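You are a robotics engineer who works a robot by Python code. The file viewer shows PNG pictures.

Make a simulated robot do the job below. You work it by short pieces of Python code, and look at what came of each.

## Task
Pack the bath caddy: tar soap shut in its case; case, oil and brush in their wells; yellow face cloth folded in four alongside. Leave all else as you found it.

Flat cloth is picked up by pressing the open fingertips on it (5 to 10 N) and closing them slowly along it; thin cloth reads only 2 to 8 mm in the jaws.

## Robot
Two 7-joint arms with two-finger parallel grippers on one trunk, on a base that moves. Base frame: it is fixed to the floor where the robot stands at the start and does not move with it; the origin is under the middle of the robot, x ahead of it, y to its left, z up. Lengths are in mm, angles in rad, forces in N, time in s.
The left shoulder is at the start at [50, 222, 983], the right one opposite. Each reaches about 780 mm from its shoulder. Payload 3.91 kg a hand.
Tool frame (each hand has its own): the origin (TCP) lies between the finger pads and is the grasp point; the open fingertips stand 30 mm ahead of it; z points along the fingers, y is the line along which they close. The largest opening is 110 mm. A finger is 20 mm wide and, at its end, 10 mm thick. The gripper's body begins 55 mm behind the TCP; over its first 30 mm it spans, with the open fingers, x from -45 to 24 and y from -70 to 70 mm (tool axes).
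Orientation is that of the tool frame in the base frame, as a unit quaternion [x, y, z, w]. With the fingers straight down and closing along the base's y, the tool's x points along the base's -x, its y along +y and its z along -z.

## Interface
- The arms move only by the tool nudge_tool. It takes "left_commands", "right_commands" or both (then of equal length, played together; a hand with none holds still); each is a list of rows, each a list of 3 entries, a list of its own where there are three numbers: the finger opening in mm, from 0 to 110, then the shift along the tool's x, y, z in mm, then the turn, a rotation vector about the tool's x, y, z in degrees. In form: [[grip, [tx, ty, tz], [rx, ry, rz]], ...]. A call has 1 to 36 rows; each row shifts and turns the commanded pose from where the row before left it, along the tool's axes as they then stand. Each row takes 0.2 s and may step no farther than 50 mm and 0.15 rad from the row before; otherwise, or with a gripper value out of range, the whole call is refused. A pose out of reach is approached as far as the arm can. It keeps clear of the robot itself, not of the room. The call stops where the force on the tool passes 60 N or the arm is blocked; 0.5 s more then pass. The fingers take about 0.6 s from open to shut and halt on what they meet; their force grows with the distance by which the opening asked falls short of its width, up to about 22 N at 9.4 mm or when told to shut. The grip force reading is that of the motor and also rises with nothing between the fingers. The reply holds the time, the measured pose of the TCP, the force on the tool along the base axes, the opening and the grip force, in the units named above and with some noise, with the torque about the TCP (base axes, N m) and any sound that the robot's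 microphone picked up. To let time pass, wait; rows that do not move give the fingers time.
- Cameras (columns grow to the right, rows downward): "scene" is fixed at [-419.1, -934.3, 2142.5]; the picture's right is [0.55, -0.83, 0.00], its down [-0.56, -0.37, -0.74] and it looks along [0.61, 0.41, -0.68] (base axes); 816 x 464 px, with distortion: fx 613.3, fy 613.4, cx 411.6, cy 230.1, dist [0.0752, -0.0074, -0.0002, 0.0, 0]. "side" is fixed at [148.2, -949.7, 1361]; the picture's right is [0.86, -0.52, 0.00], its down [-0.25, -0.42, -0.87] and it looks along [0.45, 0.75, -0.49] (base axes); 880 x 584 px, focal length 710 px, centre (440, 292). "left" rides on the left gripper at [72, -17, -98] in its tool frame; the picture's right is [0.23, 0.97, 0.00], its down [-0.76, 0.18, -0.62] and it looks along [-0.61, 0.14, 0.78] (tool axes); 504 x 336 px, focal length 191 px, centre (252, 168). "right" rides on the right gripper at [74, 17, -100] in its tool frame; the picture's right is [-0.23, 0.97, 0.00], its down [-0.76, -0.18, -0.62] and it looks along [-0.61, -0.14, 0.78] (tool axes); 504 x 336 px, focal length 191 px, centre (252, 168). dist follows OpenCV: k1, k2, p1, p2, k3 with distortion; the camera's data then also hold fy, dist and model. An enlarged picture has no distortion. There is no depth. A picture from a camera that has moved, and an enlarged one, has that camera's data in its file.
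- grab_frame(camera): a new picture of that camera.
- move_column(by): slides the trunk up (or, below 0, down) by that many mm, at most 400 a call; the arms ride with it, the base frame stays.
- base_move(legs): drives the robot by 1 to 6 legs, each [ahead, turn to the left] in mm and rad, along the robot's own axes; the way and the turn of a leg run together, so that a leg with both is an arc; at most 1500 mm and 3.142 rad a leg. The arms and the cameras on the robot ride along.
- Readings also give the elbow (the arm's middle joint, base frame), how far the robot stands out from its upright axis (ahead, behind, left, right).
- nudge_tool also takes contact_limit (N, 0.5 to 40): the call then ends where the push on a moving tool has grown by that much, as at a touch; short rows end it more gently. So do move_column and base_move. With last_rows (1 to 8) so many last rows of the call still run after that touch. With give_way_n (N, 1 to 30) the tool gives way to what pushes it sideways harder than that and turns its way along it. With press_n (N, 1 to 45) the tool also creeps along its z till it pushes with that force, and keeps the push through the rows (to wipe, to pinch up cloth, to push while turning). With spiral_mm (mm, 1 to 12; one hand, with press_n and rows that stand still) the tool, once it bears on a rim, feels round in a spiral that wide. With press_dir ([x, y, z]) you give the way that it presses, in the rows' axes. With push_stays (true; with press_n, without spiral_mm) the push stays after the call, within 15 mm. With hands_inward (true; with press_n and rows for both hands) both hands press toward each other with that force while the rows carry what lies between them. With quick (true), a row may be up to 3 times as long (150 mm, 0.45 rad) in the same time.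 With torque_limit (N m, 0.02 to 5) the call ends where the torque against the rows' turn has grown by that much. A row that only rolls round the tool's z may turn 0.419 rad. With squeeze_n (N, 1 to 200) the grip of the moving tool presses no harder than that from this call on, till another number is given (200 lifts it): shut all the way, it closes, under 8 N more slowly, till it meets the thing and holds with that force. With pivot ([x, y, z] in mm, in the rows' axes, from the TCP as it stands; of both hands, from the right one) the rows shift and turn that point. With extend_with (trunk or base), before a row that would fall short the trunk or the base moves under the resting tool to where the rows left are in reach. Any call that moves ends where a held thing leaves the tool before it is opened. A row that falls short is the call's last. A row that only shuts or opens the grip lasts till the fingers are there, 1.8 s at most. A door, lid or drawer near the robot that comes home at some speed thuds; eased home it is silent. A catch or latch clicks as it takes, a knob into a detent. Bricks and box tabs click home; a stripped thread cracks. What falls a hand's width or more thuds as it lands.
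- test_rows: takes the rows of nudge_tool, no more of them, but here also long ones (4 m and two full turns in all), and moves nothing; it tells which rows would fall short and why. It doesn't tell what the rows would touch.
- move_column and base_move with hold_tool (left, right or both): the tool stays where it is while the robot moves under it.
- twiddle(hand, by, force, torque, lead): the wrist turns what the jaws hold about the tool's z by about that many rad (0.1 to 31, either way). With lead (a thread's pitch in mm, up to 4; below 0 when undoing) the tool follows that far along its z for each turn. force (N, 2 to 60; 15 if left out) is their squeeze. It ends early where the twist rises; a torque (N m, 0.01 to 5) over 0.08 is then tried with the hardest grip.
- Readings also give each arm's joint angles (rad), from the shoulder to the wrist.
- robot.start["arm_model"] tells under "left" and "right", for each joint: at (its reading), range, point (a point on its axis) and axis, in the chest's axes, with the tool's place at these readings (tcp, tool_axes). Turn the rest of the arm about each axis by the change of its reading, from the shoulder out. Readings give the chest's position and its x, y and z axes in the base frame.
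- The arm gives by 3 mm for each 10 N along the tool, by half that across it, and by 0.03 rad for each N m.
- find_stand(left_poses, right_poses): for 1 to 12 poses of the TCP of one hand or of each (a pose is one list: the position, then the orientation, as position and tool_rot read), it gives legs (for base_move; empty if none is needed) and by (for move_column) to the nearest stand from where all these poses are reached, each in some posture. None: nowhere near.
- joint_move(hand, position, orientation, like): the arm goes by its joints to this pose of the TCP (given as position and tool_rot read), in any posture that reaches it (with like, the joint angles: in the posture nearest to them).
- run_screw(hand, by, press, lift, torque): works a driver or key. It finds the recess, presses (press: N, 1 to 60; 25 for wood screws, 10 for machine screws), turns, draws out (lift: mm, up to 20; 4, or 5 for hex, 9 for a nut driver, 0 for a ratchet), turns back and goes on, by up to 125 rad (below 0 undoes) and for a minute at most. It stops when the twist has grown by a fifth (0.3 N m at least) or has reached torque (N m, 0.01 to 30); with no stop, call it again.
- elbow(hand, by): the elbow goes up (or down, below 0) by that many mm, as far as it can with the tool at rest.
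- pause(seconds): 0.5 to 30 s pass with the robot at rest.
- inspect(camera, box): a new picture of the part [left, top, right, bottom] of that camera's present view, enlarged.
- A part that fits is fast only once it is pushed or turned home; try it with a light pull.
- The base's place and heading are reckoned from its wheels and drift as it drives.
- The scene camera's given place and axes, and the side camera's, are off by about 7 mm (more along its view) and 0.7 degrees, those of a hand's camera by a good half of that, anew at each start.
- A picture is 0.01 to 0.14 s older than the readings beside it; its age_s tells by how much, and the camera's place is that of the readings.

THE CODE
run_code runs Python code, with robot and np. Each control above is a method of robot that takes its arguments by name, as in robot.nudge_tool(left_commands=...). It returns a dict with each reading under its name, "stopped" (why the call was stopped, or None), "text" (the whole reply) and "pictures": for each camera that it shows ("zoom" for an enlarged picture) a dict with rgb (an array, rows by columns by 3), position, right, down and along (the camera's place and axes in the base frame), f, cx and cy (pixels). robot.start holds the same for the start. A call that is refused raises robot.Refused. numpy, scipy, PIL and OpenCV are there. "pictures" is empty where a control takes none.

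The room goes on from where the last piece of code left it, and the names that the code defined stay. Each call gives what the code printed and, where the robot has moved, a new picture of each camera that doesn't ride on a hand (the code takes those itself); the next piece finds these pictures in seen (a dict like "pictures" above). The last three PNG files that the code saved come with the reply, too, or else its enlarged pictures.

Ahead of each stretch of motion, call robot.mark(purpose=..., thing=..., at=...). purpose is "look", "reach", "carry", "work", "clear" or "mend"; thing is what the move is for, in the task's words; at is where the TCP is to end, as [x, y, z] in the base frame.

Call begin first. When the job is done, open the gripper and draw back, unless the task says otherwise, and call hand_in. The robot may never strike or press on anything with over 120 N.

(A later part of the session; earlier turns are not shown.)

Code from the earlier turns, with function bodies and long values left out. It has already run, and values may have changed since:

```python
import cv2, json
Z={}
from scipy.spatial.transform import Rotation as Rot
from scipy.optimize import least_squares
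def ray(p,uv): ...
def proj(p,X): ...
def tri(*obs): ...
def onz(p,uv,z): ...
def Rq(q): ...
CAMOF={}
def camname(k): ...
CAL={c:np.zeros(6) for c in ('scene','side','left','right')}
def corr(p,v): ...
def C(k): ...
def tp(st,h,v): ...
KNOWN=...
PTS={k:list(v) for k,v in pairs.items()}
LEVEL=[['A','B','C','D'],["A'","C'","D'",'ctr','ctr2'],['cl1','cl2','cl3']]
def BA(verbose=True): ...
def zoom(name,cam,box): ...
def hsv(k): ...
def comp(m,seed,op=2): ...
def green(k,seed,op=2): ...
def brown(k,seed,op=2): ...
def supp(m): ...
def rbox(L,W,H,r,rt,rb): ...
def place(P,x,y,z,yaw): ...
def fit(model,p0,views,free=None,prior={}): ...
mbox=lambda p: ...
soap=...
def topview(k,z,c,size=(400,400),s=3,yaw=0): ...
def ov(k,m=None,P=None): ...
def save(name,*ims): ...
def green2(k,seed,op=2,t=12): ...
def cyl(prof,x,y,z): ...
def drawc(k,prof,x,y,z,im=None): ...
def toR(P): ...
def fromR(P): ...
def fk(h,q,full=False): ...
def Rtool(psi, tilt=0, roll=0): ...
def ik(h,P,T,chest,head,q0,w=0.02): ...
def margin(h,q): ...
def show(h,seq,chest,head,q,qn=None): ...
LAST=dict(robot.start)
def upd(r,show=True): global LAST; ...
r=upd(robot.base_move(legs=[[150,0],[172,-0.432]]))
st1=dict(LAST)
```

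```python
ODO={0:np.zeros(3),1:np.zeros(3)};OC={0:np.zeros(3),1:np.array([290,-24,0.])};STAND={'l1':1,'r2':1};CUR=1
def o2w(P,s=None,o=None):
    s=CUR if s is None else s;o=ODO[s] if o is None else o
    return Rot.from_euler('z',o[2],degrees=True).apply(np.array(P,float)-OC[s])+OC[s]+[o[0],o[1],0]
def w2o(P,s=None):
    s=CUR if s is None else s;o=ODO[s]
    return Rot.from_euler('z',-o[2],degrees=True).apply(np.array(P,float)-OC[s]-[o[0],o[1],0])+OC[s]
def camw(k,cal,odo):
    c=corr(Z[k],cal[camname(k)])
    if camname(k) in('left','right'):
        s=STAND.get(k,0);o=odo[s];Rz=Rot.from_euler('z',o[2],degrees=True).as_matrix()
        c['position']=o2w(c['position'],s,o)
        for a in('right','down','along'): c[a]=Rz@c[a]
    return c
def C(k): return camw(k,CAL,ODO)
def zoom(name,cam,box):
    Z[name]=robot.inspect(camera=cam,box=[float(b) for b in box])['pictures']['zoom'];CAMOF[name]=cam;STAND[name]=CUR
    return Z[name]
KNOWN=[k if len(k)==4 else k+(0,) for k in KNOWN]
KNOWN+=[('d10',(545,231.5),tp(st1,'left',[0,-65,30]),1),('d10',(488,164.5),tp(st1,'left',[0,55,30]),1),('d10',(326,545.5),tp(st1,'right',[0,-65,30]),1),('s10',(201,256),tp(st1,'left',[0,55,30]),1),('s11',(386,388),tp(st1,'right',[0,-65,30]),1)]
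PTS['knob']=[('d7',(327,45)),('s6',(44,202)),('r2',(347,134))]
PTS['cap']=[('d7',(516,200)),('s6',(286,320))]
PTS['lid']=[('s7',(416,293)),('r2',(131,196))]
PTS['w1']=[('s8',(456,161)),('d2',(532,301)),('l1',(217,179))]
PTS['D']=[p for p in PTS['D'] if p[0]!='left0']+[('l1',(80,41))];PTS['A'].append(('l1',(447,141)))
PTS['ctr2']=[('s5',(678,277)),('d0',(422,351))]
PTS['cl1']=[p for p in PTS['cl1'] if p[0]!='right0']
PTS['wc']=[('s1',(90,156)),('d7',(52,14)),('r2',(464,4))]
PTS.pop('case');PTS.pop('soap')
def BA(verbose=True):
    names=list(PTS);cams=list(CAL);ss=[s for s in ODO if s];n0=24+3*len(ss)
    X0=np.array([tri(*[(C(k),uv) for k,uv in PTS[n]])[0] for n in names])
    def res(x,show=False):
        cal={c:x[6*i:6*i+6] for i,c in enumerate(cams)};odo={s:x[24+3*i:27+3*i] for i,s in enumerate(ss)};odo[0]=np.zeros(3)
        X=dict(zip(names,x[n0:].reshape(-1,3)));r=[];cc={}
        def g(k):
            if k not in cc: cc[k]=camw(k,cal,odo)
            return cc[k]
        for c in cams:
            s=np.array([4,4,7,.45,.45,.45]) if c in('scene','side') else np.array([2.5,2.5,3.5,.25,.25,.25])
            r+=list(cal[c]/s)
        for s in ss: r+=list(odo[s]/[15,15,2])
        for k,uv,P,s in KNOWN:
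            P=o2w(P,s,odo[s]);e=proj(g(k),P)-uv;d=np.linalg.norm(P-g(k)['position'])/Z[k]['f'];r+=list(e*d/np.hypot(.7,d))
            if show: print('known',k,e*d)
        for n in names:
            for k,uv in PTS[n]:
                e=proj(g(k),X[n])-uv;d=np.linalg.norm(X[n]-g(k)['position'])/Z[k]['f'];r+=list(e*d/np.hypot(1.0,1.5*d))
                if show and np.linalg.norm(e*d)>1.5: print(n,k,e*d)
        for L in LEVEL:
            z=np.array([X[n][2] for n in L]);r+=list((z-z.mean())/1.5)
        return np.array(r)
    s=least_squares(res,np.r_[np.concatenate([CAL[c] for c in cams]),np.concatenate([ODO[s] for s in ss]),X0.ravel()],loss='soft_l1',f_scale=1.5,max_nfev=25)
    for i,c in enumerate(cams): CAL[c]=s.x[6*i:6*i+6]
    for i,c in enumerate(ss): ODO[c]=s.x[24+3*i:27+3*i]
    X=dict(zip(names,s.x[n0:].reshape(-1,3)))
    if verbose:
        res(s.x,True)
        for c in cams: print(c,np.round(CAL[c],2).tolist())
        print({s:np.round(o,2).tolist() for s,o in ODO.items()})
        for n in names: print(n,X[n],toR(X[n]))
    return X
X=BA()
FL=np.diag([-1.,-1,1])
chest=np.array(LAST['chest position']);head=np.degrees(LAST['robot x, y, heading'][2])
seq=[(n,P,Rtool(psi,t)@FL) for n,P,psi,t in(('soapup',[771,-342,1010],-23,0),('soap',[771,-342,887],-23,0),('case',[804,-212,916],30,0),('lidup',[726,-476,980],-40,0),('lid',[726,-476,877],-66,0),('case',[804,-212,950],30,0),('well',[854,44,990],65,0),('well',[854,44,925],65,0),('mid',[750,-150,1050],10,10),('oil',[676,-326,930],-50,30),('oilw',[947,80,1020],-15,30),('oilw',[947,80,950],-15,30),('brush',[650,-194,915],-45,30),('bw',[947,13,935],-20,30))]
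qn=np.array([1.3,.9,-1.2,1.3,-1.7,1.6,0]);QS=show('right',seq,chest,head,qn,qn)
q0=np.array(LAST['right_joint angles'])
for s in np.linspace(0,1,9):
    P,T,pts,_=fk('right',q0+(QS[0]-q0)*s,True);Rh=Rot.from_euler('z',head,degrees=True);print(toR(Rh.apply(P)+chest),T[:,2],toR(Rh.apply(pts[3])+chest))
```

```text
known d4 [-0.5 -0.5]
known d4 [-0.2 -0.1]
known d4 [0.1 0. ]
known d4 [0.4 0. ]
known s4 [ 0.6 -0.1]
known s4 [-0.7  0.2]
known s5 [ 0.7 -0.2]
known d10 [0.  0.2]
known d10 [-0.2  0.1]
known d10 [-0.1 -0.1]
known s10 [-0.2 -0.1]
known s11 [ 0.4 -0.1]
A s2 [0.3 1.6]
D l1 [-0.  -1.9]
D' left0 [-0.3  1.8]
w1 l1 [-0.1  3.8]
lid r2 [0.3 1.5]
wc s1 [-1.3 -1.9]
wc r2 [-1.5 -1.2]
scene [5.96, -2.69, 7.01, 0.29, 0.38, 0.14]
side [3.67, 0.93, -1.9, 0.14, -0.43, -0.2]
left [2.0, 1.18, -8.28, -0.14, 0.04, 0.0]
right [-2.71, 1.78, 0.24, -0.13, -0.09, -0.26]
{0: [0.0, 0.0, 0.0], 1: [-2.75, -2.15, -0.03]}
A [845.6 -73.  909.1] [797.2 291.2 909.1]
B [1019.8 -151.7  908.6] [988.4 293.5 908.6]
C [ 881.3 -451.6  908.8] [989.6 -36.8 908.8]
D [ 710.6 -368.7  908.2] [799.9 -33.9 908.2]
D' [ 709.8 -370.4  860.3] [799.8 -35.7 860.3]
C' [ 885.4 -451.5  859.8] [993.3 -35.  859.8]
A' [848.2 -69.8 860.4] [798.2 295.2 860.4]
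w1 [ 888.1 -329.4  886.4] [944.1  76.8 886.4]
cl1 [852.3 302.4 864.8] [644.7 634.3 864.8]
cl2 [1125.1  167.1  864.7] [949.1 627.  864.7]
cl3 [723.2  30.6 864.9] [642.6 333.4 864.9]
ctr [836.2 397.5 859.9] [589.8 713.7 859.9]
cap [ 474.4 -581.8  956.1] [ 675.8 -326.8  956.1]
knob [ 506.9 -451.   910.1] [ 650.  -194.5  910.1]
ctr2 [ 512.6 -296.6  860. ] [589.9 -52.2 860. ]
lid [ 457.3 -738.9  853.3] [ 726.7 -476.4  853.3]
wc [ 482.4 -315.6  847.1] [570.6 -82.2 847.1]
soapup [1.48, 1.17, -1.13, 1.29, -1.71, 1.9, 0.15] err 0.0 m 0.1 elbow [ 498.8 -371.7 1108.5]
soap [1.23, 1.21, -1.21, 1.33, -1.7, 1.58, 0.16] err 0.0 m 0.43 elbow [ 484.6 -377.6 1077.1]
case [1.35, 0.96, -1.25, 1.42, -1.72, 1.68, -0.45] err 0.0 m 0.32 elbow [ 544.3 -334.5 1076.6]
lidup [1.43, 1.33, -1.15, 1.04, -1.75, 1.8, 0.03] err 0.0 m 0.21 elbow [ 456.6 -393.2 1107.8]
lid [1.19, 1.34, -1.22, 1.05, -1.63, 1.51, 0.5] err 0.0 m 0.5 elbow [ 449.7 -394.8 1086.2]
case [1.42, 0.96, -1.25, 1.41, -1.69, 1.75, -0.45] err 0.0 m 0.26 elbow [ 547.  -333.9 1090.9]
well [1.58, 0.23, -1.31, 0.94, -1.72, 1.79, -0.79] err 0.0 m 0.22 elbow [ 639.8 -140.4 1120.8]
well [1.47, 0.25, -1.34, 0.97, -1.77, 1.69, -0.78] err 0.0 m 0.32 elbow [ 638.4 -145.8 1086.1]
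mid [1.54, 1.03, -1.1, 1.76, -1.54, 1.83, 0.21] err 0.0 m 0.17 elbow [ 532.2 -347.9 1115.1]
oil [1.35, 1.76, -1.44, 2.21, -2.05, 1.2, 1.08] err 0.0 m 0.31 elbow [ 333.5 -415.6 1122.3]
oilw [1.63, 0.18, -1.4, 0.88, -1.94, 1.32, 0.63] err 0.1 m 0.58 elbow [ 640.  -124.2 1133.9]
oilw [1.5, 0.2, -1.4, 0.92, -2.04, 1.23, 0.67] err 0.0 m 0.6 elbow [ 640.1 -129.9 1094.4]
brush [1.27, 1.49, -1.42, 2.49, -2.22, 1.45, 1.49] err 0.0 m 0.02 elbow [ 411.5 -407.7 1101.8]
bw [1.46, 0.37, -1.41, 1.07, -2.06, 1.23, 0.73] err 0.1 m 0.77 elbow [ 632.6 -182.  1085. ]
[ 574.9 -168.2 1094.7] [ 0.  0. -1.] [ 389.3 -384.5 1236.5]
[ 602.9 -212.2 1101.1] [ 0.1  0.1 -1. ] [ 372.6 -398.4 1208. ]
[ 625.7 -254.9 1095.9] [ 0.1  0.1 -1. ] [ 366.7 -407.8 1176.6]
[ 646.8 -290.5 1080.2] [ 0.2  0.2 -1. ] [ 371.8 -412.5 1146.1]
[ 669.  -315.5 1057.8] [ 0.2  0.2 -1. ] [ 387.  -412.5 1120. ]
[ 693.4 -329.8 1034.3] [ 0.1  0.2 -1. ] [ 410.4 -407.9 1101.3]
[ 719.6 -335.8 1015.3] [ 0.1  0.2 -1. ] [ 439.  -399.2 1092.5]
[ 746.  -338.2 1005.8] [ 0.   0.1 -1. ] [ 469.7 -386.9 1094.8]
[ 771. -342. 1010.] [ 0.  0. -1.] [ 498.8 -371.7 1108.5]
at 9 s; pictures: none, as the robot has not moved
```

```python
def Rz(d): return Rot.from_euler('z',d,degrees=True).as_matrix()
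def T2o(T): return Rz(-ODO[CUR][2])@T
def pose(h,r=None):
    r=r or LAST;return o2w(r[h+'_position']),Rz(ODO[CUR][2])@Rq(r[h+'_tool_rot'])
def yawof(T): return np.degrees(np.arctan2(-T[0,1],T[1,1]))
Pt=np.array([554,-637,1000.]);Tt=Rtool(-23.2)@FL
robot.mark(purpose='reach',thing='tar soap',at=w2o([554,-637,889]).tolist())
r=upd(robot.joint_move(hand='right',position=w2o(Pt).tolist(),orientation=Rot.from_matrix(T2o(Tt)).as_quat().tolist(),like=[1.46,1.17,-1.13,1.29,-1.71,1.87,0.15]))
st2=dict(LAST)
Z['r3']=robot.grab_frame(camera='right')['pictures']['right'];STAND['r3']=1
def around(cam,P,half,k=None):
    p=robot.grab_frame(camera=cam)['pictures'][cam];Z['_']=p;CAMOF['_']=cam;STAND['_']=CUR
    uv=proj(C('_'),P);H,W=p['rgb'].shape[:2];d=np.linalg.norm(np.array(P)-p['position']);hh=max(half*p['f']/d,H/12);hw=hh*W/H
    hw=min(hw,W/2);hh=min(hh,H/2)
    c=np.clip(uv,[hw,hh],[W-hw,H-hh]);return zoom(k,cam,[c[0]-hw,c[1]-hh,c[0]+hw,c[1]+hh])
around('right',[554,-637,865],60,'r4');around('side',pose('right')[0]-[0,0,30],80,'d11')
save('a.png',cv2.resize(Z['r3']['rgb'],None,fx=2,fy=2,interpolation=cv2.INTER_CUBIC));save('b.png',ov('r4',None,mbox(soap)),Z['d11']['rgb'])
```

```text
stopped: None | t 12.9
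  left [ 717.7 -145.3 1088.4] room [ 711.9  171.6 1088.4] F [0.2, 0.0, -0.2] gap 110.0 0.0 q [1.95, 0.29, -1.54, 1.44, -1.23, 1.75, -1.95]
  right [ 556.2 -634.5  999.1] room [ 772.2 -340.   999.1] F [0.1, -0.7, -0.1] gap 110.0 0.1 q [1.45, 1.17, -1.12, 1.3, -1.71, 1.88, 0.15]
at 13 s; pictures: scene, side, a.png, b.png
```

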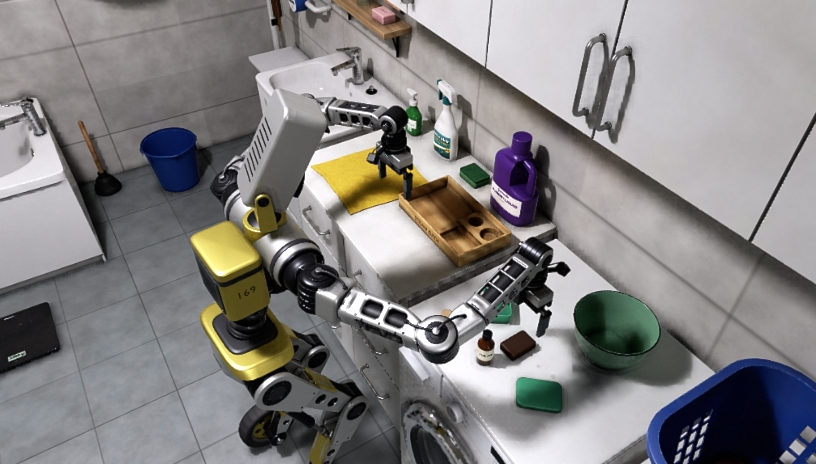

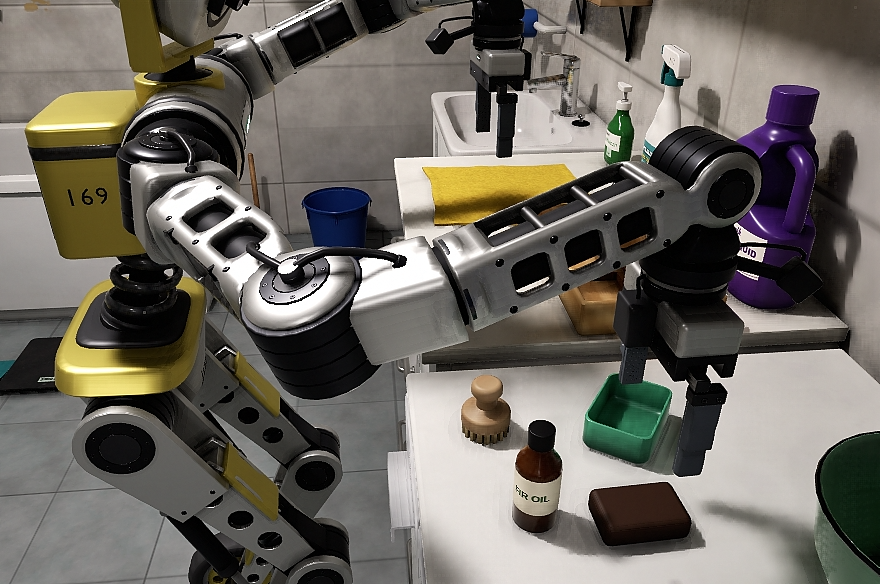

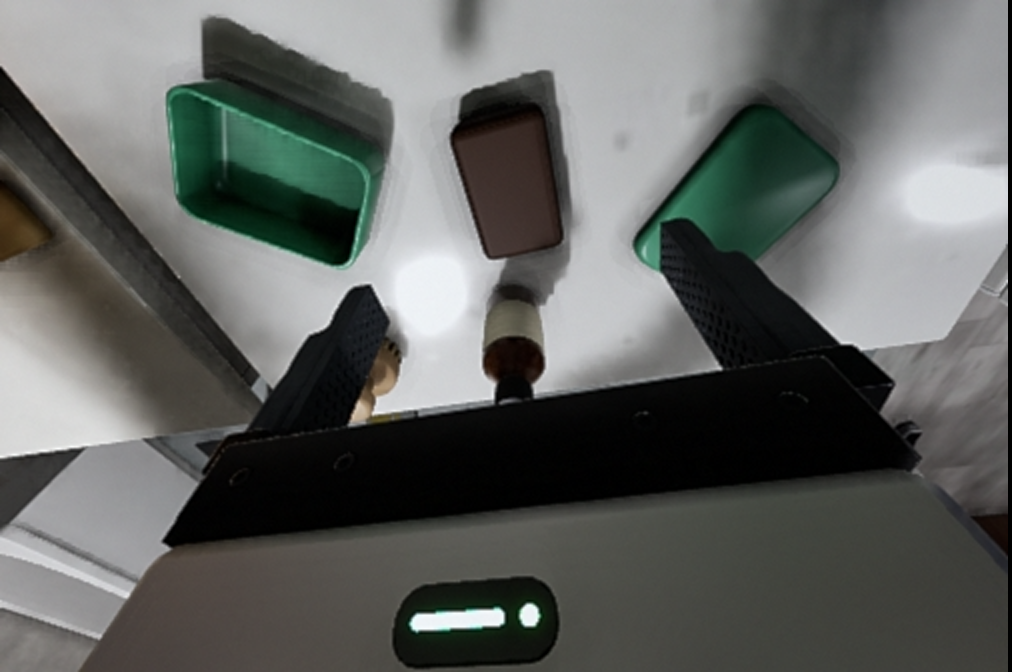

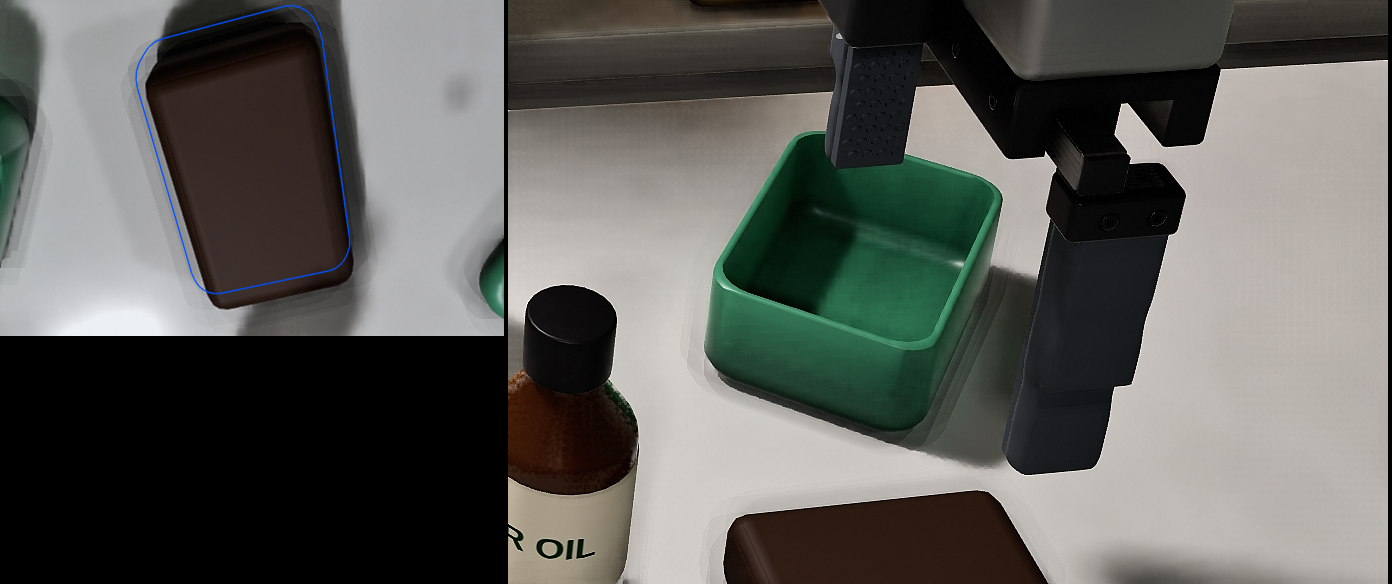

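```python
zoom('r5','right',[70,25,220,145]);zoom('r6','right',[300,40,450,160]);zoom('r7','right',[140,130,224,186]);zoom('r8','right',[310,95,394,151])
around('scene',pose('right')[0]-[0,0,30],80,'s12')
def up(im,s=2): return cv2.resize(im,None,fx=s,fy=s,interpolation=cv2.INTER_CUBIC)
def gam(im,g=.6): return (255*(im/255.)**g).astype(np.uint8)
def dots(k,Ps,im=None,s=1):
    im=up(gam(Z[k]['rgb']),s) if im is None else im
    for P in Ps:
        u=(proj(C(k),P)+.5)*s-.5;cv2.circle(im,tuple(np.round(u).astype(int)),2,(255,0,0),-1)
    return im
Ps=[o2w(tp(st2,'right',[x,y,z])) for x in(-10,10) for y in(-65,-55,55,65) for z in (30,)]
save('a.png',dots('r7',Ps,s=2),dots('r8',Ps,s=2));save('b.png',dots('d11',Ps),dots('s12',Ps));save('c.png',up(Z['r5']['rgb']),up(Z['r6']['rgb']))
```

```text
at 13 s; pictures: b.png
```

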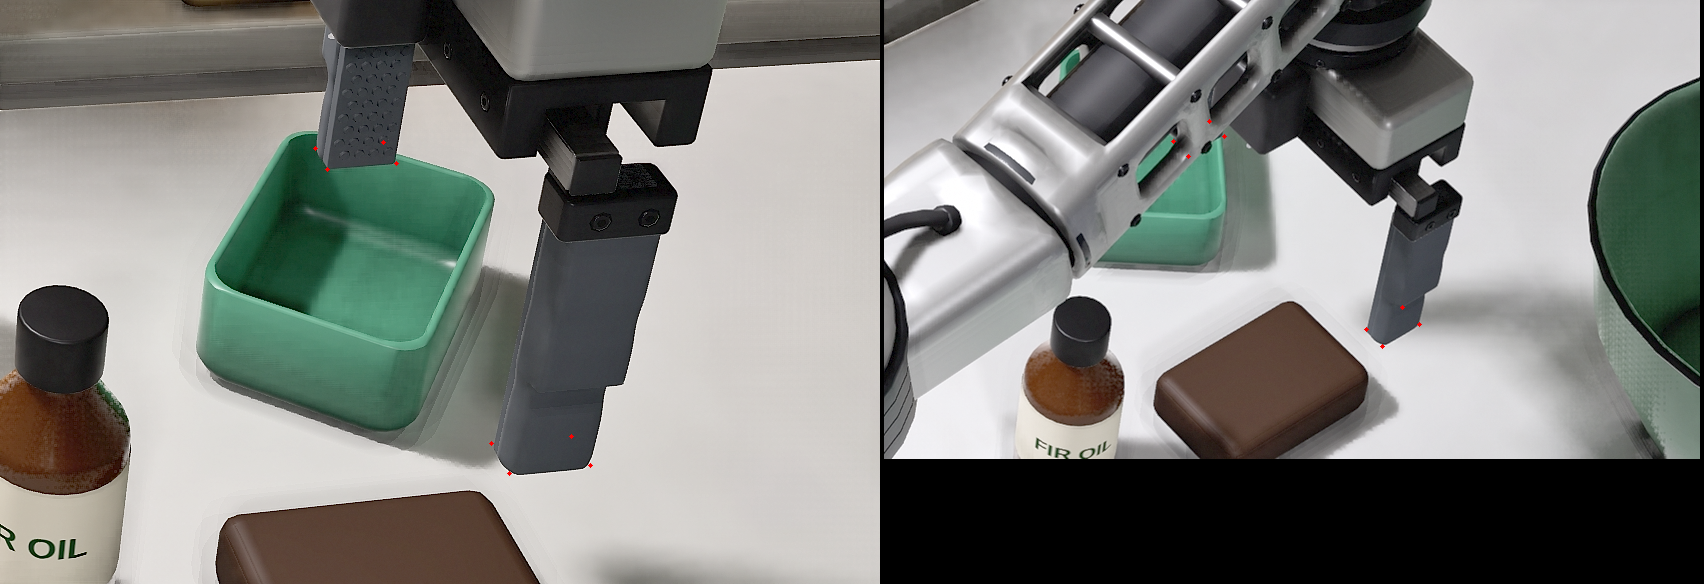

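View /workdir/runs/start0/a.png

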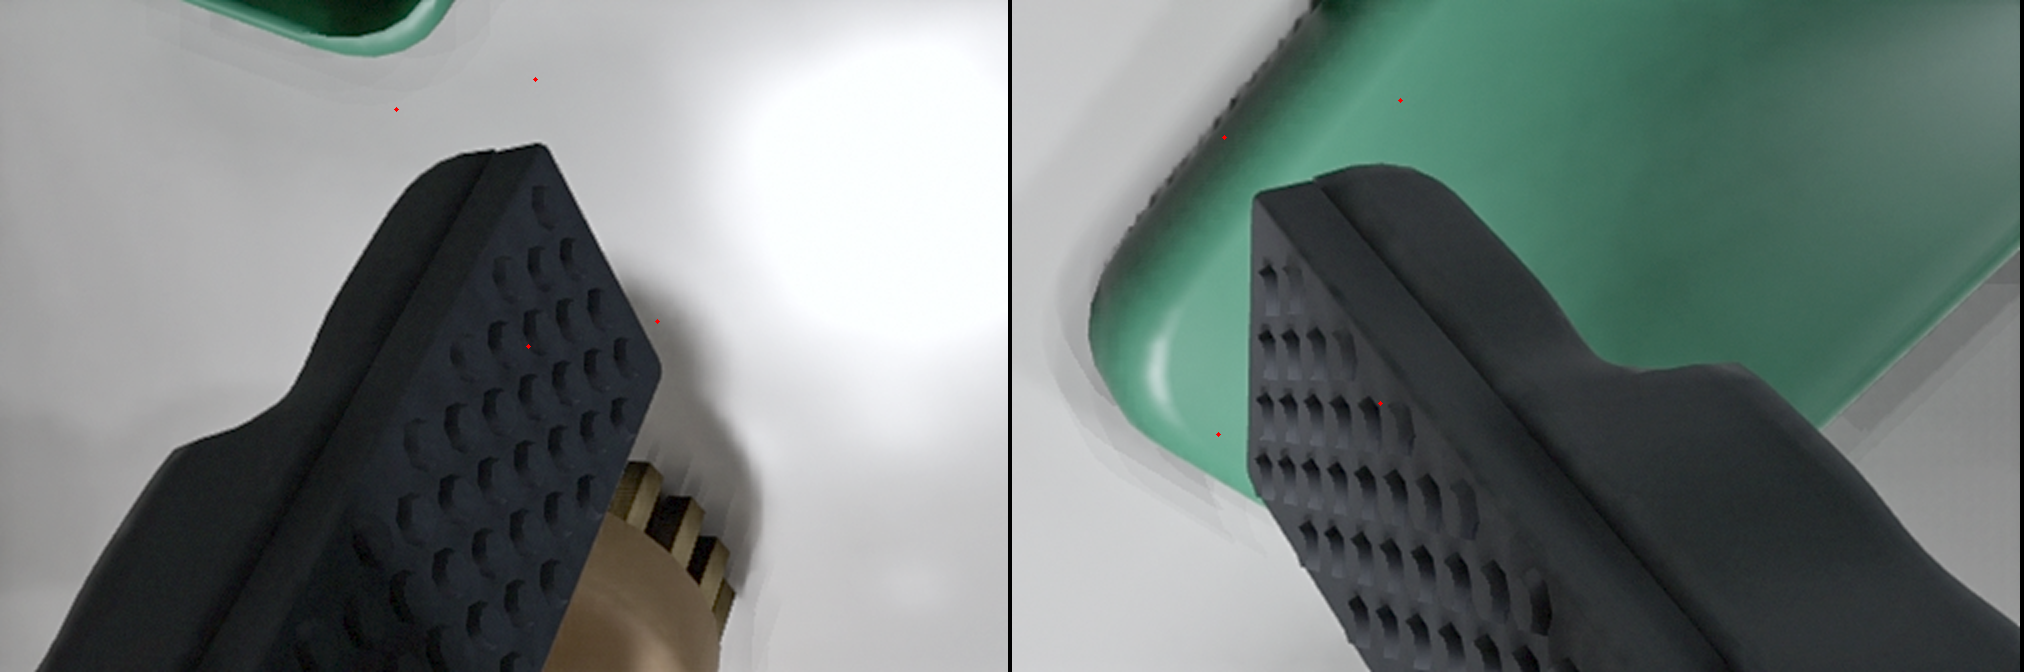

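View /workdir/runs/start0/c.png

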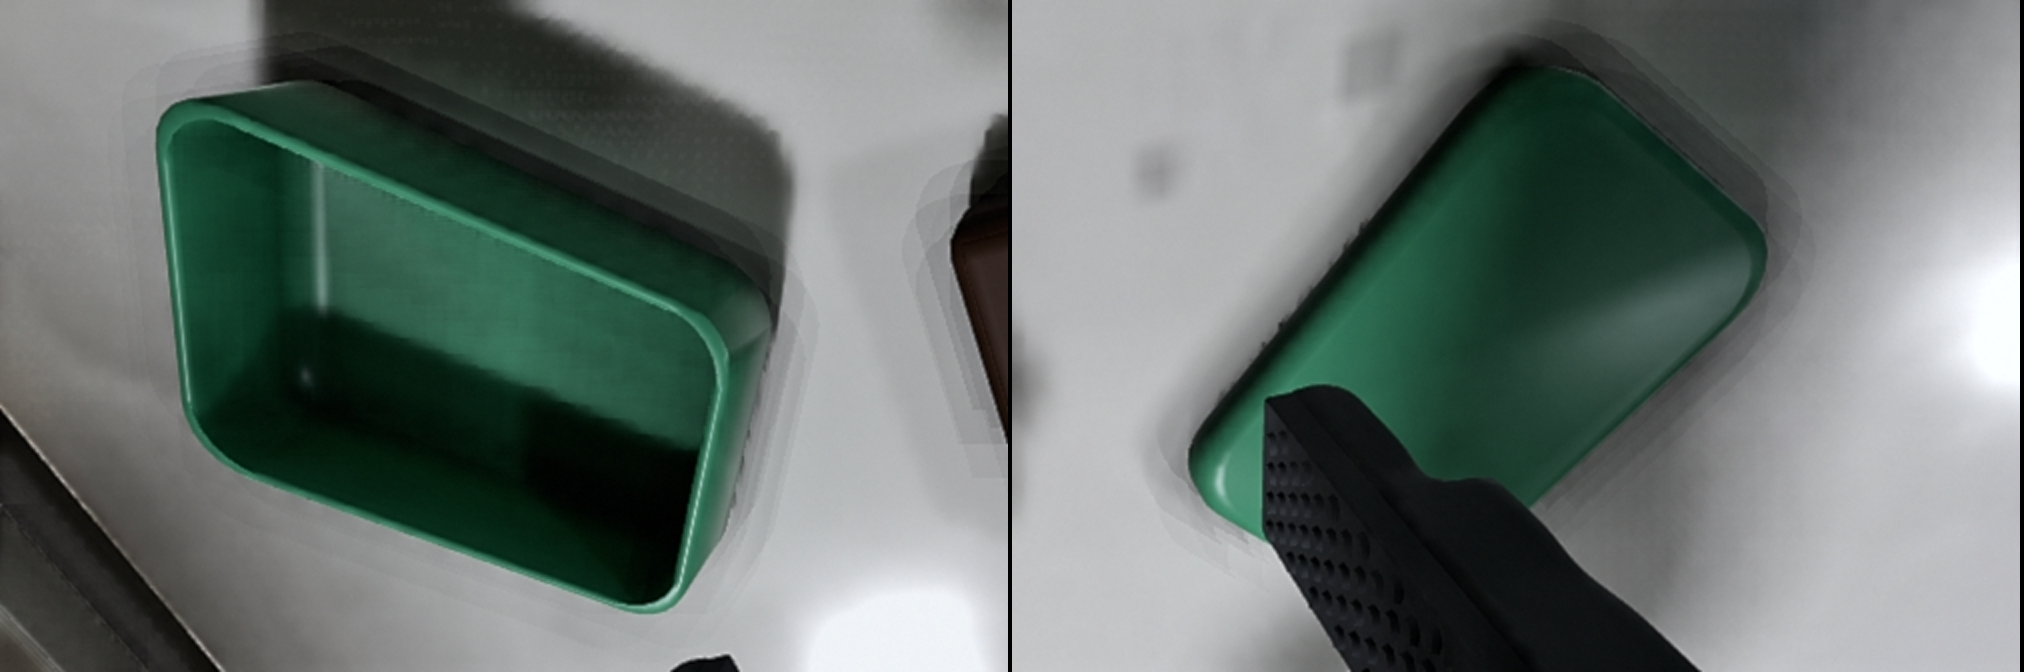

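```python
KNOWN+=[('r7',(271.3,70.3),tp(st2,'right',[9.6,-55,30]),1),('r7',(331.3,185.3),tp(st2,'right',[-9.6,-55,30]),1),('r8',(120.3,96.3),tp(st2,'right',[9.6,55,30]),1),('r8',(117.3,236.3),tp(st2,'right',[-9.6,55,30]),1),
('d11',(550,472),tp(st2,'right',[0,65,30]),1),('d11',(361,166),tp(st2,'right',[0,-55,30]),1)]
PTS['stain1']=[('s7',(411,129)),('r6',(71.5,86.5))];PTS['stain2']=[('s7',(498,188)),('r6',(178,33))]
LEVEL.append(['stain1','stain2','wc'])
X=BA()
def grid(im,s,step=10):
    im=im.copy();H,W=im.shape[:2]
    for i in np.arange(-200,201,step):
        x=int(W/2+i*s);y=int(H/2+i*s)
        if 0<=x<W: im[::4,x]=(255,0,0) if i else (255,255,0)
        if 0<=y<H: im[y,::4]=(255,0,0) if i else (255,255,0)
    return im
def rr(im,s,L,W,r,dx=0,dy=0,col=(255,0,0)):
    P=rbox(L,W,1,r,0,0)[:,:2]+[dx,dy];H,Wd=im.shape[:2];uv=np.stack([Wd/2-P[:,1]*s,H/2-P[:,0]*s],1).astype(np.float32)
    im=im.copy();cv2.polylines(im,[np.round(cv2.convexHull(uv)*8).astype(np.int32)],True,col,1,cv2.LINE_AA,3);return im
save('b.png',*[rr(gam(topview(k,885,(638.5,-532),(100,130),4,29.7),.8),4,99.5,72,12.5) for k in('s6','d5','r5')])
```

```text
known d4 [-0.5 -0.6]
known d4 [-0.2 -0.1]
known d4 [0.  0.1]
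known d4 [0.4 0.1]
known s4 [ 0.6 -0.1]
known s4 [-0.7  0.2]
known s5 [ 0.7 -0.3]
known d10 [0.1 0.3]
known d10 [-0.1  0.1]
known d10 [-0.1  0.1]
known s10 [-0.2 -0.1]
known s11 [ 0.5 -0.1]
known r7 [-0.  -0.4]
known r7 [-0.1 -0.5]
known r8 [ 0.  -0.1]
known r8 [-0.1  0.2]
known d11 [ 0.  -0.5]
known d11 [0.3 0.2]
A s2 [0.4 1.6]
D s2 [ 0.1 -1.6]
D l1 [-0.  -1.9]
D' left0 [-0.4  1.7]
w1 l1 [-0.2  3.8]
knob r2 [0.5 3.4]
lid r2 [0.6 4. ]
wc s1 [-1.  -1.6]
scene [6.36, -3.2, 6.53, 0.27, 0.37, 0.18]
side [3.85, 0.74, -1.94, 0.13, -0.44, -0.19]
left [1.86, 1.07, -8.53, -0.13, 0.03, 0.0]
right [-3.83, -2.27, 2.05, -0.35, -0.08, -0.15]
{0: [0.0, 0.0, 0.0], 1: [-2.83, -2.39, -0.03]}
A [845.2 -73.5 909.2] [797.  290.6 909.2]
B [1019.1 -152.3  908.8] [988.  292.6 908.8]
C [ 880.7 -452.1  909.1] [989.2 -37.5 909.1]
D [ 710.2 -369.1  908.4] [799.6 -34.4 908.4]
D' [ 709.4 -370.7  860.4] [799.6 -36.1 860.4]
C' [ 884.9 -451.8  860. ] [992.9 -35.5 860. ]
A' [847.8 -70.2 860.4] [798.  294.7 860.4]
w1 [ 887.5 -329.8  886.6] [943.7  76.2 886.6]
cl1 [852.2 302.2 864.8] [644.6 634.  864.8]
cl2 [1124.6  166.6  864.7] [948.8 626.3 864.7]
cl3 [723.   30.4 864.9] [642.5 333.1 864.9]
ctr [836.  397.2 859.9] [589.7 713.3 859.9]
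cap [ 474.  -582.1  956.3] [ 675.6 -327.2  956.3]
knob [ 506.2 -451.4  910.4] [ 649.6 -195.2  910.4]
ctr2 [ 512.3 -296.8  860. ] [589.7 -52.5 860. ]
lid [ 457.  -738.9  852.4] [ 726.5 -476.5  852.4]
wc [ 481.  -316.8  848.4] [569.8 -83.8 848.4]
stain1 [ 531.6 -703.5  848.6] [ 779.1 -413.   848.6]
stain2 [ 524.5 -746.2  848.7] [ 790.7 -454.7  848.7]
at 13 s; pictures: b.png
```

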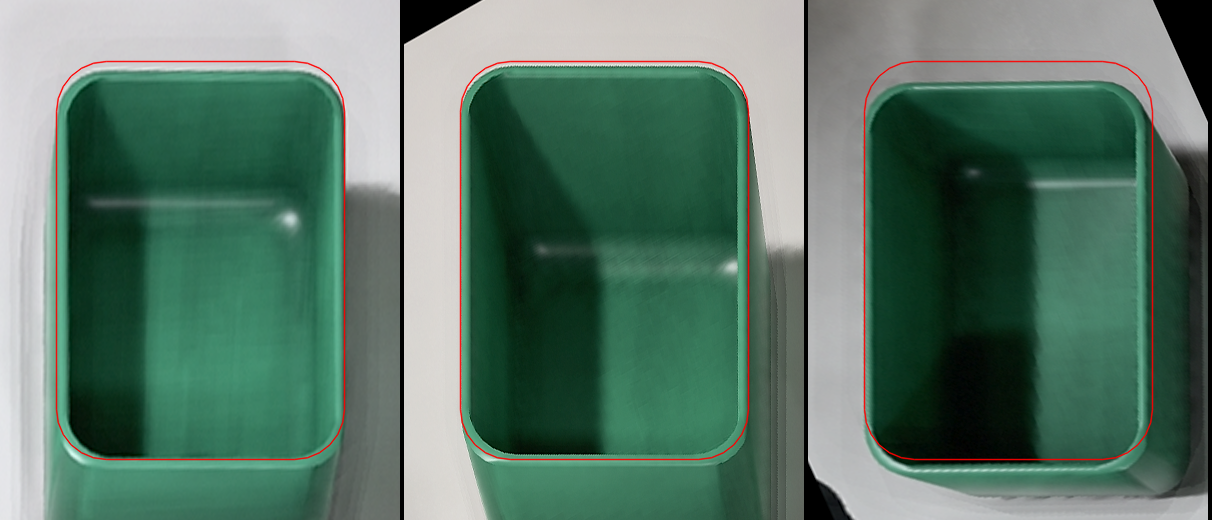

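```python
def tv2uv(k,z,c,size,s,yaw,px):
    loc=np.array([size[1]/2-px[1]/s,size[0]/2-px[0]/s,0]);return tuple(proj(C(k),Rz(yaw)@loc+[c[0],c[1],z]))
cor={'s6':[(58,68.5),(344,70),(343,465.5),(58,465.5)],'d5':[(58,66.5),(344,66.5),(343,464),(58,464)],'r5':[(59,84.5),(337,80.5),(339,472.5),(56.5,474)]}
for i in range(4): PTS['cc%d'%i]=[(k,tv2uv(k,885,(638.5,-532),(100,130),4,29.7,v[i])) for k,v in cor.items()]
LEVEL.append(['cc0','cc1','cc2','cc3'])
PTS.pop('lid');PTS['knob']=PTS['knob'][:2];PTS['w1']=PTS['w1'][:2]
X=BA()
cc=np.array([X['cc%d'%i] for i in range(4)]);print('case rim',cc.mean(0),np.linalg.norm(cc-np.roll(cc,1,0),axis=1),np.degrees(np.arctan2(*(cc[0]+cc[1]-cc[2]-cc[3])[1::-1])))
s0=dict(x=554,y=-637,z=847,yaw=-23,L=81,W=58,H=26,r=6,rt=5,rb=5)
soap=fit(mbox,s0,[('s1',brown('s1',(430,240))),('d6',brown('d6',(400,300))),('s12',brown('s12',(380,385)))],free=['x','y','z','yaw','L','W','H','r','rt','rb'],prior={'z':(847.5,.3)})
lid=fit(mbox,dict(x=456,y=-738,z=847.5,yaw=-66,L=107,W=79,H=12,r=13,rt=4,rb=1),[('s7',green2('s7',(400,300),t=25))],free=['x','y','yaw','L','W','H','r','rt'])
save('b.png',ov('r4',None,mbox(soap)),ov('r6',None,mbox(lid)),ov('d6',None,mbox(soap)))
```

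```text
known d4 [-0.5 -0.6]
known d4 [-0.2 -0.1]
known d4 [0.1 0.1]
known d4 [0.4 0.1]
known s4 [ 0.6 -0.2]
known s4 [-0.6  0.1]
known s5 [ 0.7 -0.2]
known d10 [0.2 0.2]
known d10 [-0.   0.1]
known d10 [-0.1  0. ]
known s10 [-0.3 -0.2]
known s11 [ 0.2 -0.1]
known r7 [ 0.4 -0.2]
known r7 [ 0.3 -0.3]
known r8 [-0.2 -0.1]
known r8 [-0.2  0.2]
known d11 [-0.  -0.6]
known d11 [0.3 0.1]
A s2 [0.4 2.1]
A l1 [1.3 0.8]
D' left0 [-0.8  3.5]
wc s1 [-1.5 -1.3]
scene [5.96, -3.68, 6.11, 0.26, 0.38, 0.15]
side [3.65, 0.62, -1.84, 0.12, -0.43, -0.19]
left [1.38, 0.46, -7.48, -0.04, 0.01, 0.01]
right [-2.86, -1.46, 1.54, -0.03, -0.47, -0.09]
{0: [0.0, 0.0, 0.0], 1: [-2.67, -2.12, -0.05]}
A [844.4 -74.2 909.5] [796.6 289.6 909.5]
B [1019.  -152.4  908.9] [987.9 292.5 908.9]
C [ 880.7 -452.1  909.2] [989.2 -37.6 909.2]
D [ 710.  -369.   908.4] [799.5 -34.4 908.4]
D' [ 709.4 -370.7  860.4] [799.6 -36.2 860.4]
C' [ 884.9 -451.8  860. ] [993.  -35.5 860. ]
A' [847.8 -70.3 860.5] [798.  294.6 860.5]
w1 [ 888.3 -329.6  886.6] [944.4  76.7 886.6]
cl1 [852.  302.  864.8] [644.6 633.8 864.8]
cl2 [1124.6  166.5  864.7] [948.9 626.2 864.7]
cl3 [723.   30.2 865. ] [642.5 333.  865. ]
ctr [835.8 397.  860. ] [589.8 713.  860. ]
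cap [ 473.8 -582.3  956.8] [ 675.5 -327.6  956.8]
knob [ 506.4 -451.9  911.1] [ 649.9 -195.5  911.1]
ctr2 [ 512.3 -296.9  860.1] [589.8 -52.6 860.1]
wc [ 480.6 -316.8  848.3] [569.4 -84.  848.3]
stain1 [ 532.2 -703.6  848.2] [ 779.6 -412.7  848.2]
stain2 [ 524.9 -746.3  848.5] [ 791.1 -454.5  848.5]
cc0 [ 661.1 -478.9  886.2] [ 801.5 -154.6  886.2]
cc1 [ 695.9 -540.6  886.8] [ 859.2 -195.8  886.8]
cc2 [ 610.8 -589.   886.3] [ 802.5 -275.7  886.3]
cc3 [ 575.7 -527.3  886.1] [ 744.6 -234.6  886.1]
case rim [ 635.9 -533.9  886.3] [98.2 70.9 98.  71. ] 29.60014925488382
{'x': 552.5, 'y': -637.5, 'z': 847.6, 'yaw': -23.6, 'L': 83.4, 'W': 59.7, 'H': 33.2, 'r': 11.4, 'rt': 18.6, 'rb': 8.5} rms 1.89
{'x': 455.0, 'y': -739.3, 'z': 847.5, 'yaw': -65.7, 'L': 107.5, 'W': 78.7, 'H': 12.5, 'r': 13.8, 'rt': 4.1, 'rb': 1.0} rms 0.29
at 13 s; pictures: b.png
```

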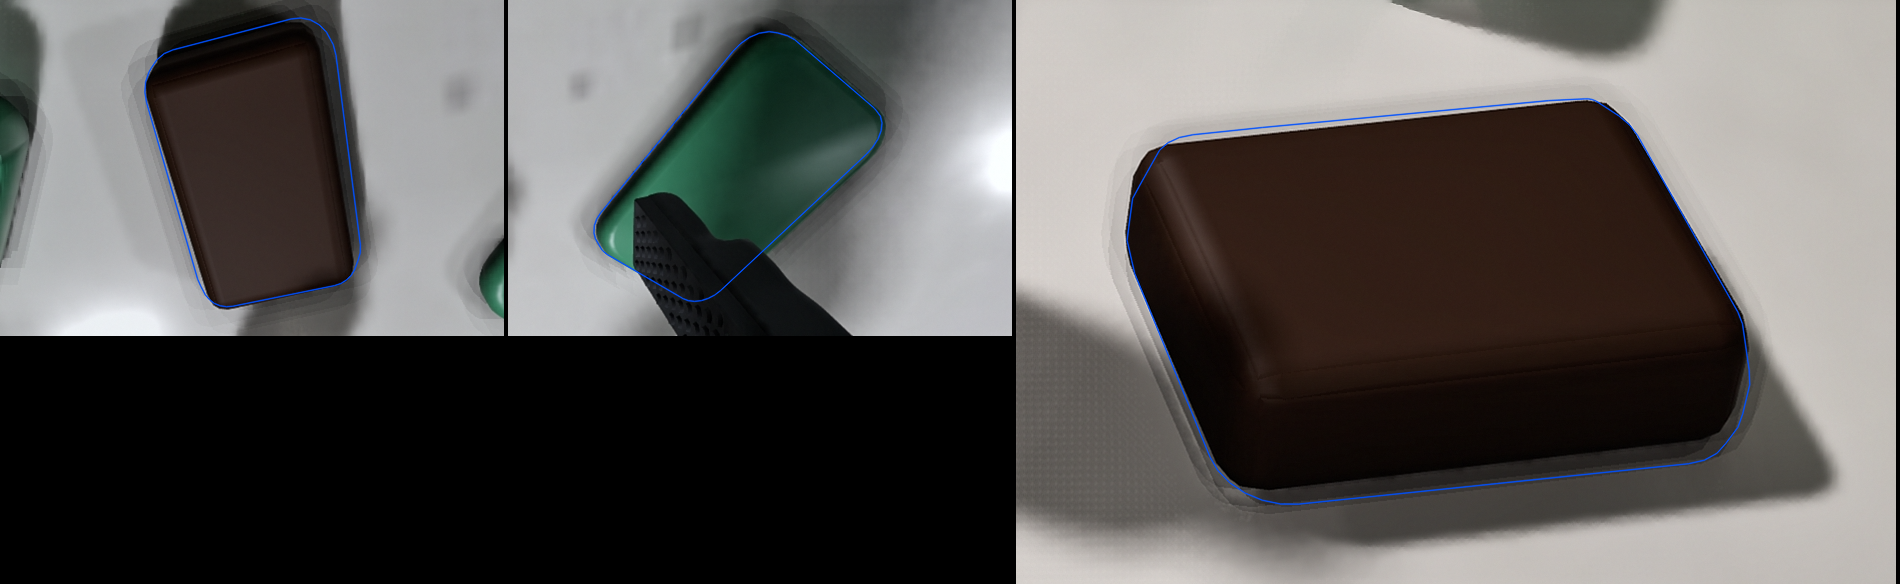

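```python
soap=fit(mbox,s0,[('s1',brown('s1',(430,240))),('d6',brown('d6',(400,300)))],free=['x','y','z','yaw','L','W','H','r','rt','rb'],prior={'z':(848.3,.1)})
save('b.png',ov('r4',None,mbox(soap)),ov('d6',None,mbox(soap)))
from scipy.spatial.transform import Slerp
def smooth_path(P0,T0,wps,blend=25):
    """wps: list of (P,T,grip or None). Returns dense arrays with rounded corners."""
    Ps=[np.array(P0,float)]+[np.array(w[0],float) for w in wps];Ts=[T0]
    for w in wps: Ts.append(Ts[-1] if w[1] is None else w[1])
    R=Rot.from_matrix(np.array(Ts));L=[max(np.linalg.norm(Ps[i+1]-Ps[i]),(R[i].inv()*R[i+1]).magnitude()*280,1e-3) for i in range(len(wps))]
    s=np.r_[0,np.cumsum(L)];return np.array(Ps),R,s
def plan(h,wps,v=40,acc=14,blend=30,n=None,start=None,g0=None,vend=0):
    P0,T0=start or pose(h);Ps,R,s=smooth_path(P0,T0,wps);S=s[-1]
    G=[GRIP[h] if g0 is None else g0]
    for w in wps: G.append(G[-1] if len(w)<3 or w[2] is None else w[2])
    sl=Slerp(s,R);b=min(blend,S/2)
    def at(x):
        w=min(b,x,S-x);xs=np.clip(x+np.linspace(-w,w,9),0,S);wt=np.array([1,2,3,4,5,4,3,2,1.]);wt/=wt.sum()
        P=np.stack([np.interp(xs,s,Ps[:,i]) for i in range(3)],1).T@wt
        return P,sl(xs).mean(wt).as_matrix(),float(np.interp(x,s,G))
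    def prof(N): i=np.arange(N);return np.minimum(np.minimum((i+.7)*acc,(N-1-i+.6)*acc+vend),v)
    if n is None:
        n=1
        while prof(n).sum()<S: n+=1
    d=prof(n);xs=np.cumsum(d)*S/d.sum();xs[-1]=S
    return [at(x) for x in xs]
def torows(h,path,start=None):
    P,T=start or pose(h);rows=[]
    for P2,T2,g in path:
        rows.append([round(float(g),2),(T.T@(P2-P)).round(3).tolist(),np.degrees(Rot.from_matrix(T.T@T2).as_rotvec()).round(4).tolist()]);P,T=P2,T2
    return rows
GRIP={'left':110.,'right':110.}
def hold(h,n,g=None): return [[GRIP[h] if g is None else g,[0,0,0],[0,0,0]] for _ in range(n)]
def send(show=True,**kw):
    r=robot.nudge_tool(**kw)
    for h in GRIP:
        if h+'_commands' in kw: GRIP[h]=kw[h+'_commands'][-1][0]
    upd(r,False)
    if show:
        for h in GRIP:
            if h+'_commands' in kw:
                P,T=pose(h);print(h,len(kw[h+'_commands']),'rows; world',P,'room',toR(P),'yaw',round(yawof(T),1),'zaxis',np.round(T[:,2],3).tolist(),'F',r[h+'_contact_force'],'tq',r[h+'_wrist_torque'],'gap',r[h+'_finger_gap'],r[h+'_finger_force'],'q',np.round(r[h+'_joint angles'],2).tolist())
        base=('clock','left_','right_','trunk','robot x','stands','chest')
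        print(' | '.join(l for l in r['text'].split('\n') if not l.startswith(base) or 'mean' in l),'t',r['clock'])
    return r
def go(h,wps,test=False,v=40,acc=14,blend=30,tail=0,vend=0,**kw):
    rows=torows(h,plan(h,wps,v,acc,blend,vend=vend));rows+=hold(h,tail,rows[-1][0])
    if test: print(len(rows),robot.test_rows(**{h+'_commands':rows})['text']);return rows
    return send(**{h+'_commands':rows},**kw)
Ts=Rtool(soap['yaw'])@FL;ztop=soap['z']+soap['H']
rows=go('right',[([soap['x'],soap['y'],ztop-14+30+30],Ts,76),([soap['x'],soap['y'],ztop-14+30],Ts,76)],test=True);print(rows)
```

```text
{'x': 552.2, 'y': -637.5, 'z': 848.3, 'yaw': -23.4, 'L': 82.4, 'W': 58.7, 'H': 30.3, 'r': 10.1, 'rt': 14.1, 'rb': 7.0} rms 0.55
6 every row is in reach
[[106.63, [-0.03, 0.088, 7.392], [0.0023, 0.0111, 0.0242]], [98.44, [-0.076, 0.215, 17.951], [0.0056, 0.027, 0.0588]], [85.44, [-0.131, 0.339, 28.511], [0.0087, 0.0421, 0.0916]], [76.0, [-0.099, 0.233, 27.456], [0.0059, 0.0288, 0.0626]], [76.0, [-0.012, 0.026, 16.897], [0.0006, 0.0032, 0.0069]], [76.0, [0.0, 0.0, 6.336], [0.0, 0.0, 0.0]]]
at 13 s; pictures: scene, side, b.png
```

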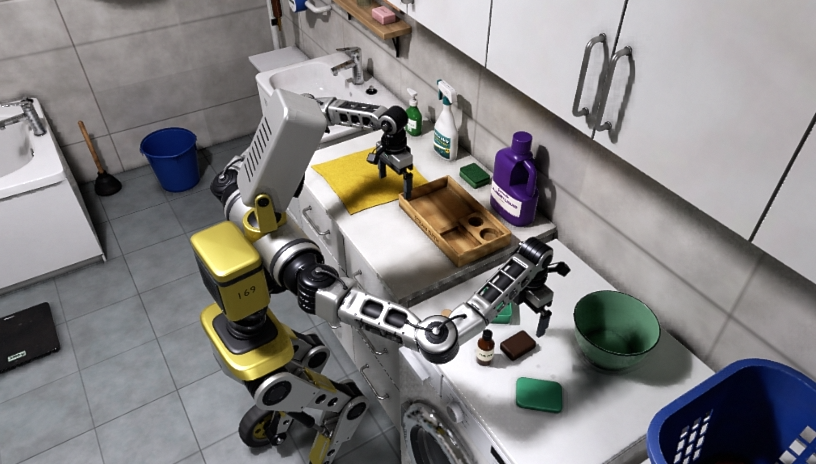

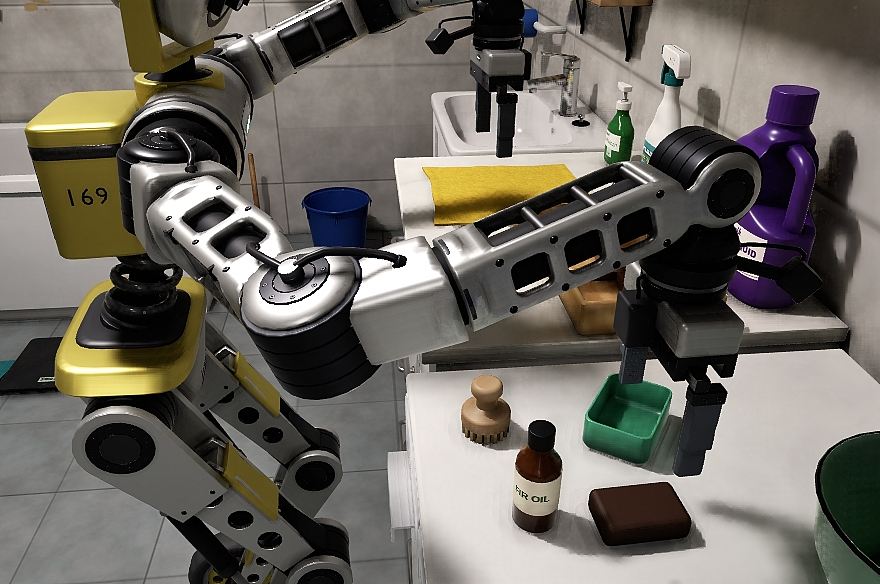

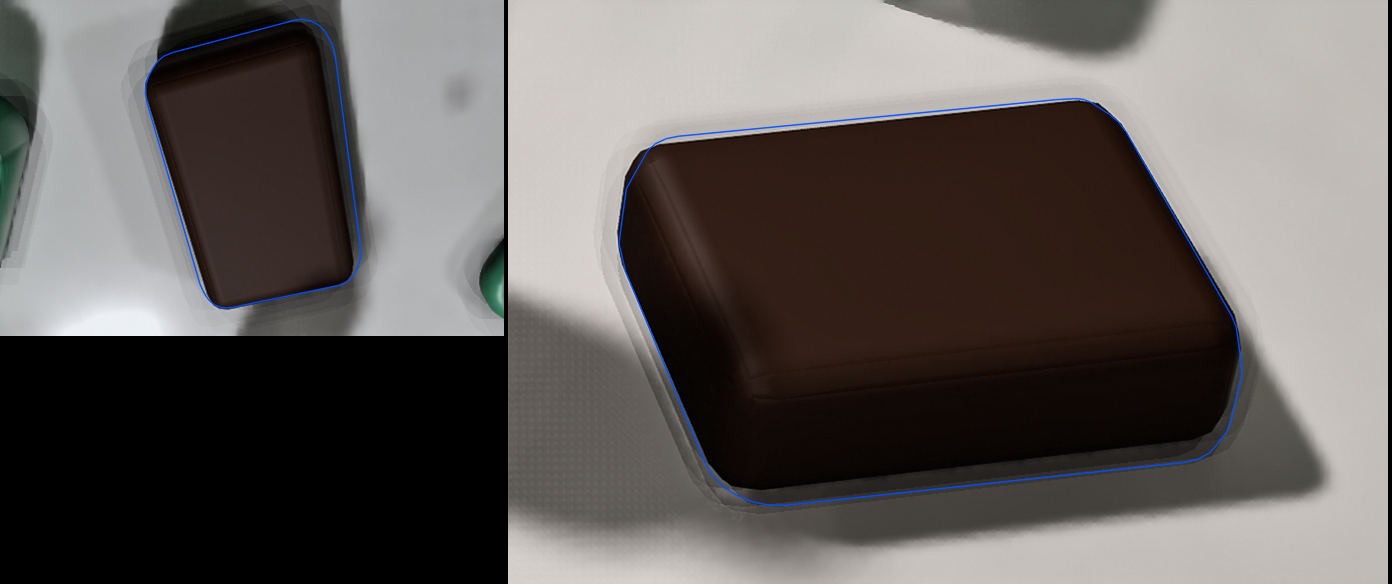

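```python
def poly(k,pts):
    m=np.zeros(Z[k]['rgb'].shape[:2],np.uint8);cv2.fillPoly(m,[np.array(pts,np.int32)],1);return m>0
def brown2(k,seed):
    r=cv2.GaussianBlur(np.ascontiguousarray(Z[k]['rgb']),(3,3),0).astype(int);return comp((r[...,1]<22)|((r[...,0]-r[...,1]>10)&(r[...,0]<130)),seed,2)
m6=poly('d6',[(110,235),(118,178),(130,153),(150,145),(572,100),(592,103),(612,122),(728,315),(733,345),(722,400),(708,430),(690,438),(255,489),(225,486),(203,465),(112,250)])
soap=fit(mbox,s0,[('s1',brown2('s1',(430,240))),('d6',m6)],free=['x','y','z','yaw','L','W','H','r','rt','rb'],prior={'z':(848.3,.1)})
save('b.png',ov('r4',None,mbox(soap)),ov('d6',None,mbox(soap)),ov('s12',None,mbox(soap)))
```

```text
{'x': 552.1, 'y': -636.9, 'z': 848.3, 'yaw': -22.8, 'L': 81.3, 'W': 53.5, 'H': 28.7, 'r': 6.6, 'rt': 10.2, 'rb': 7.9} rms 0.51
at 13 s; pictures: none, as the robot has not moved
```

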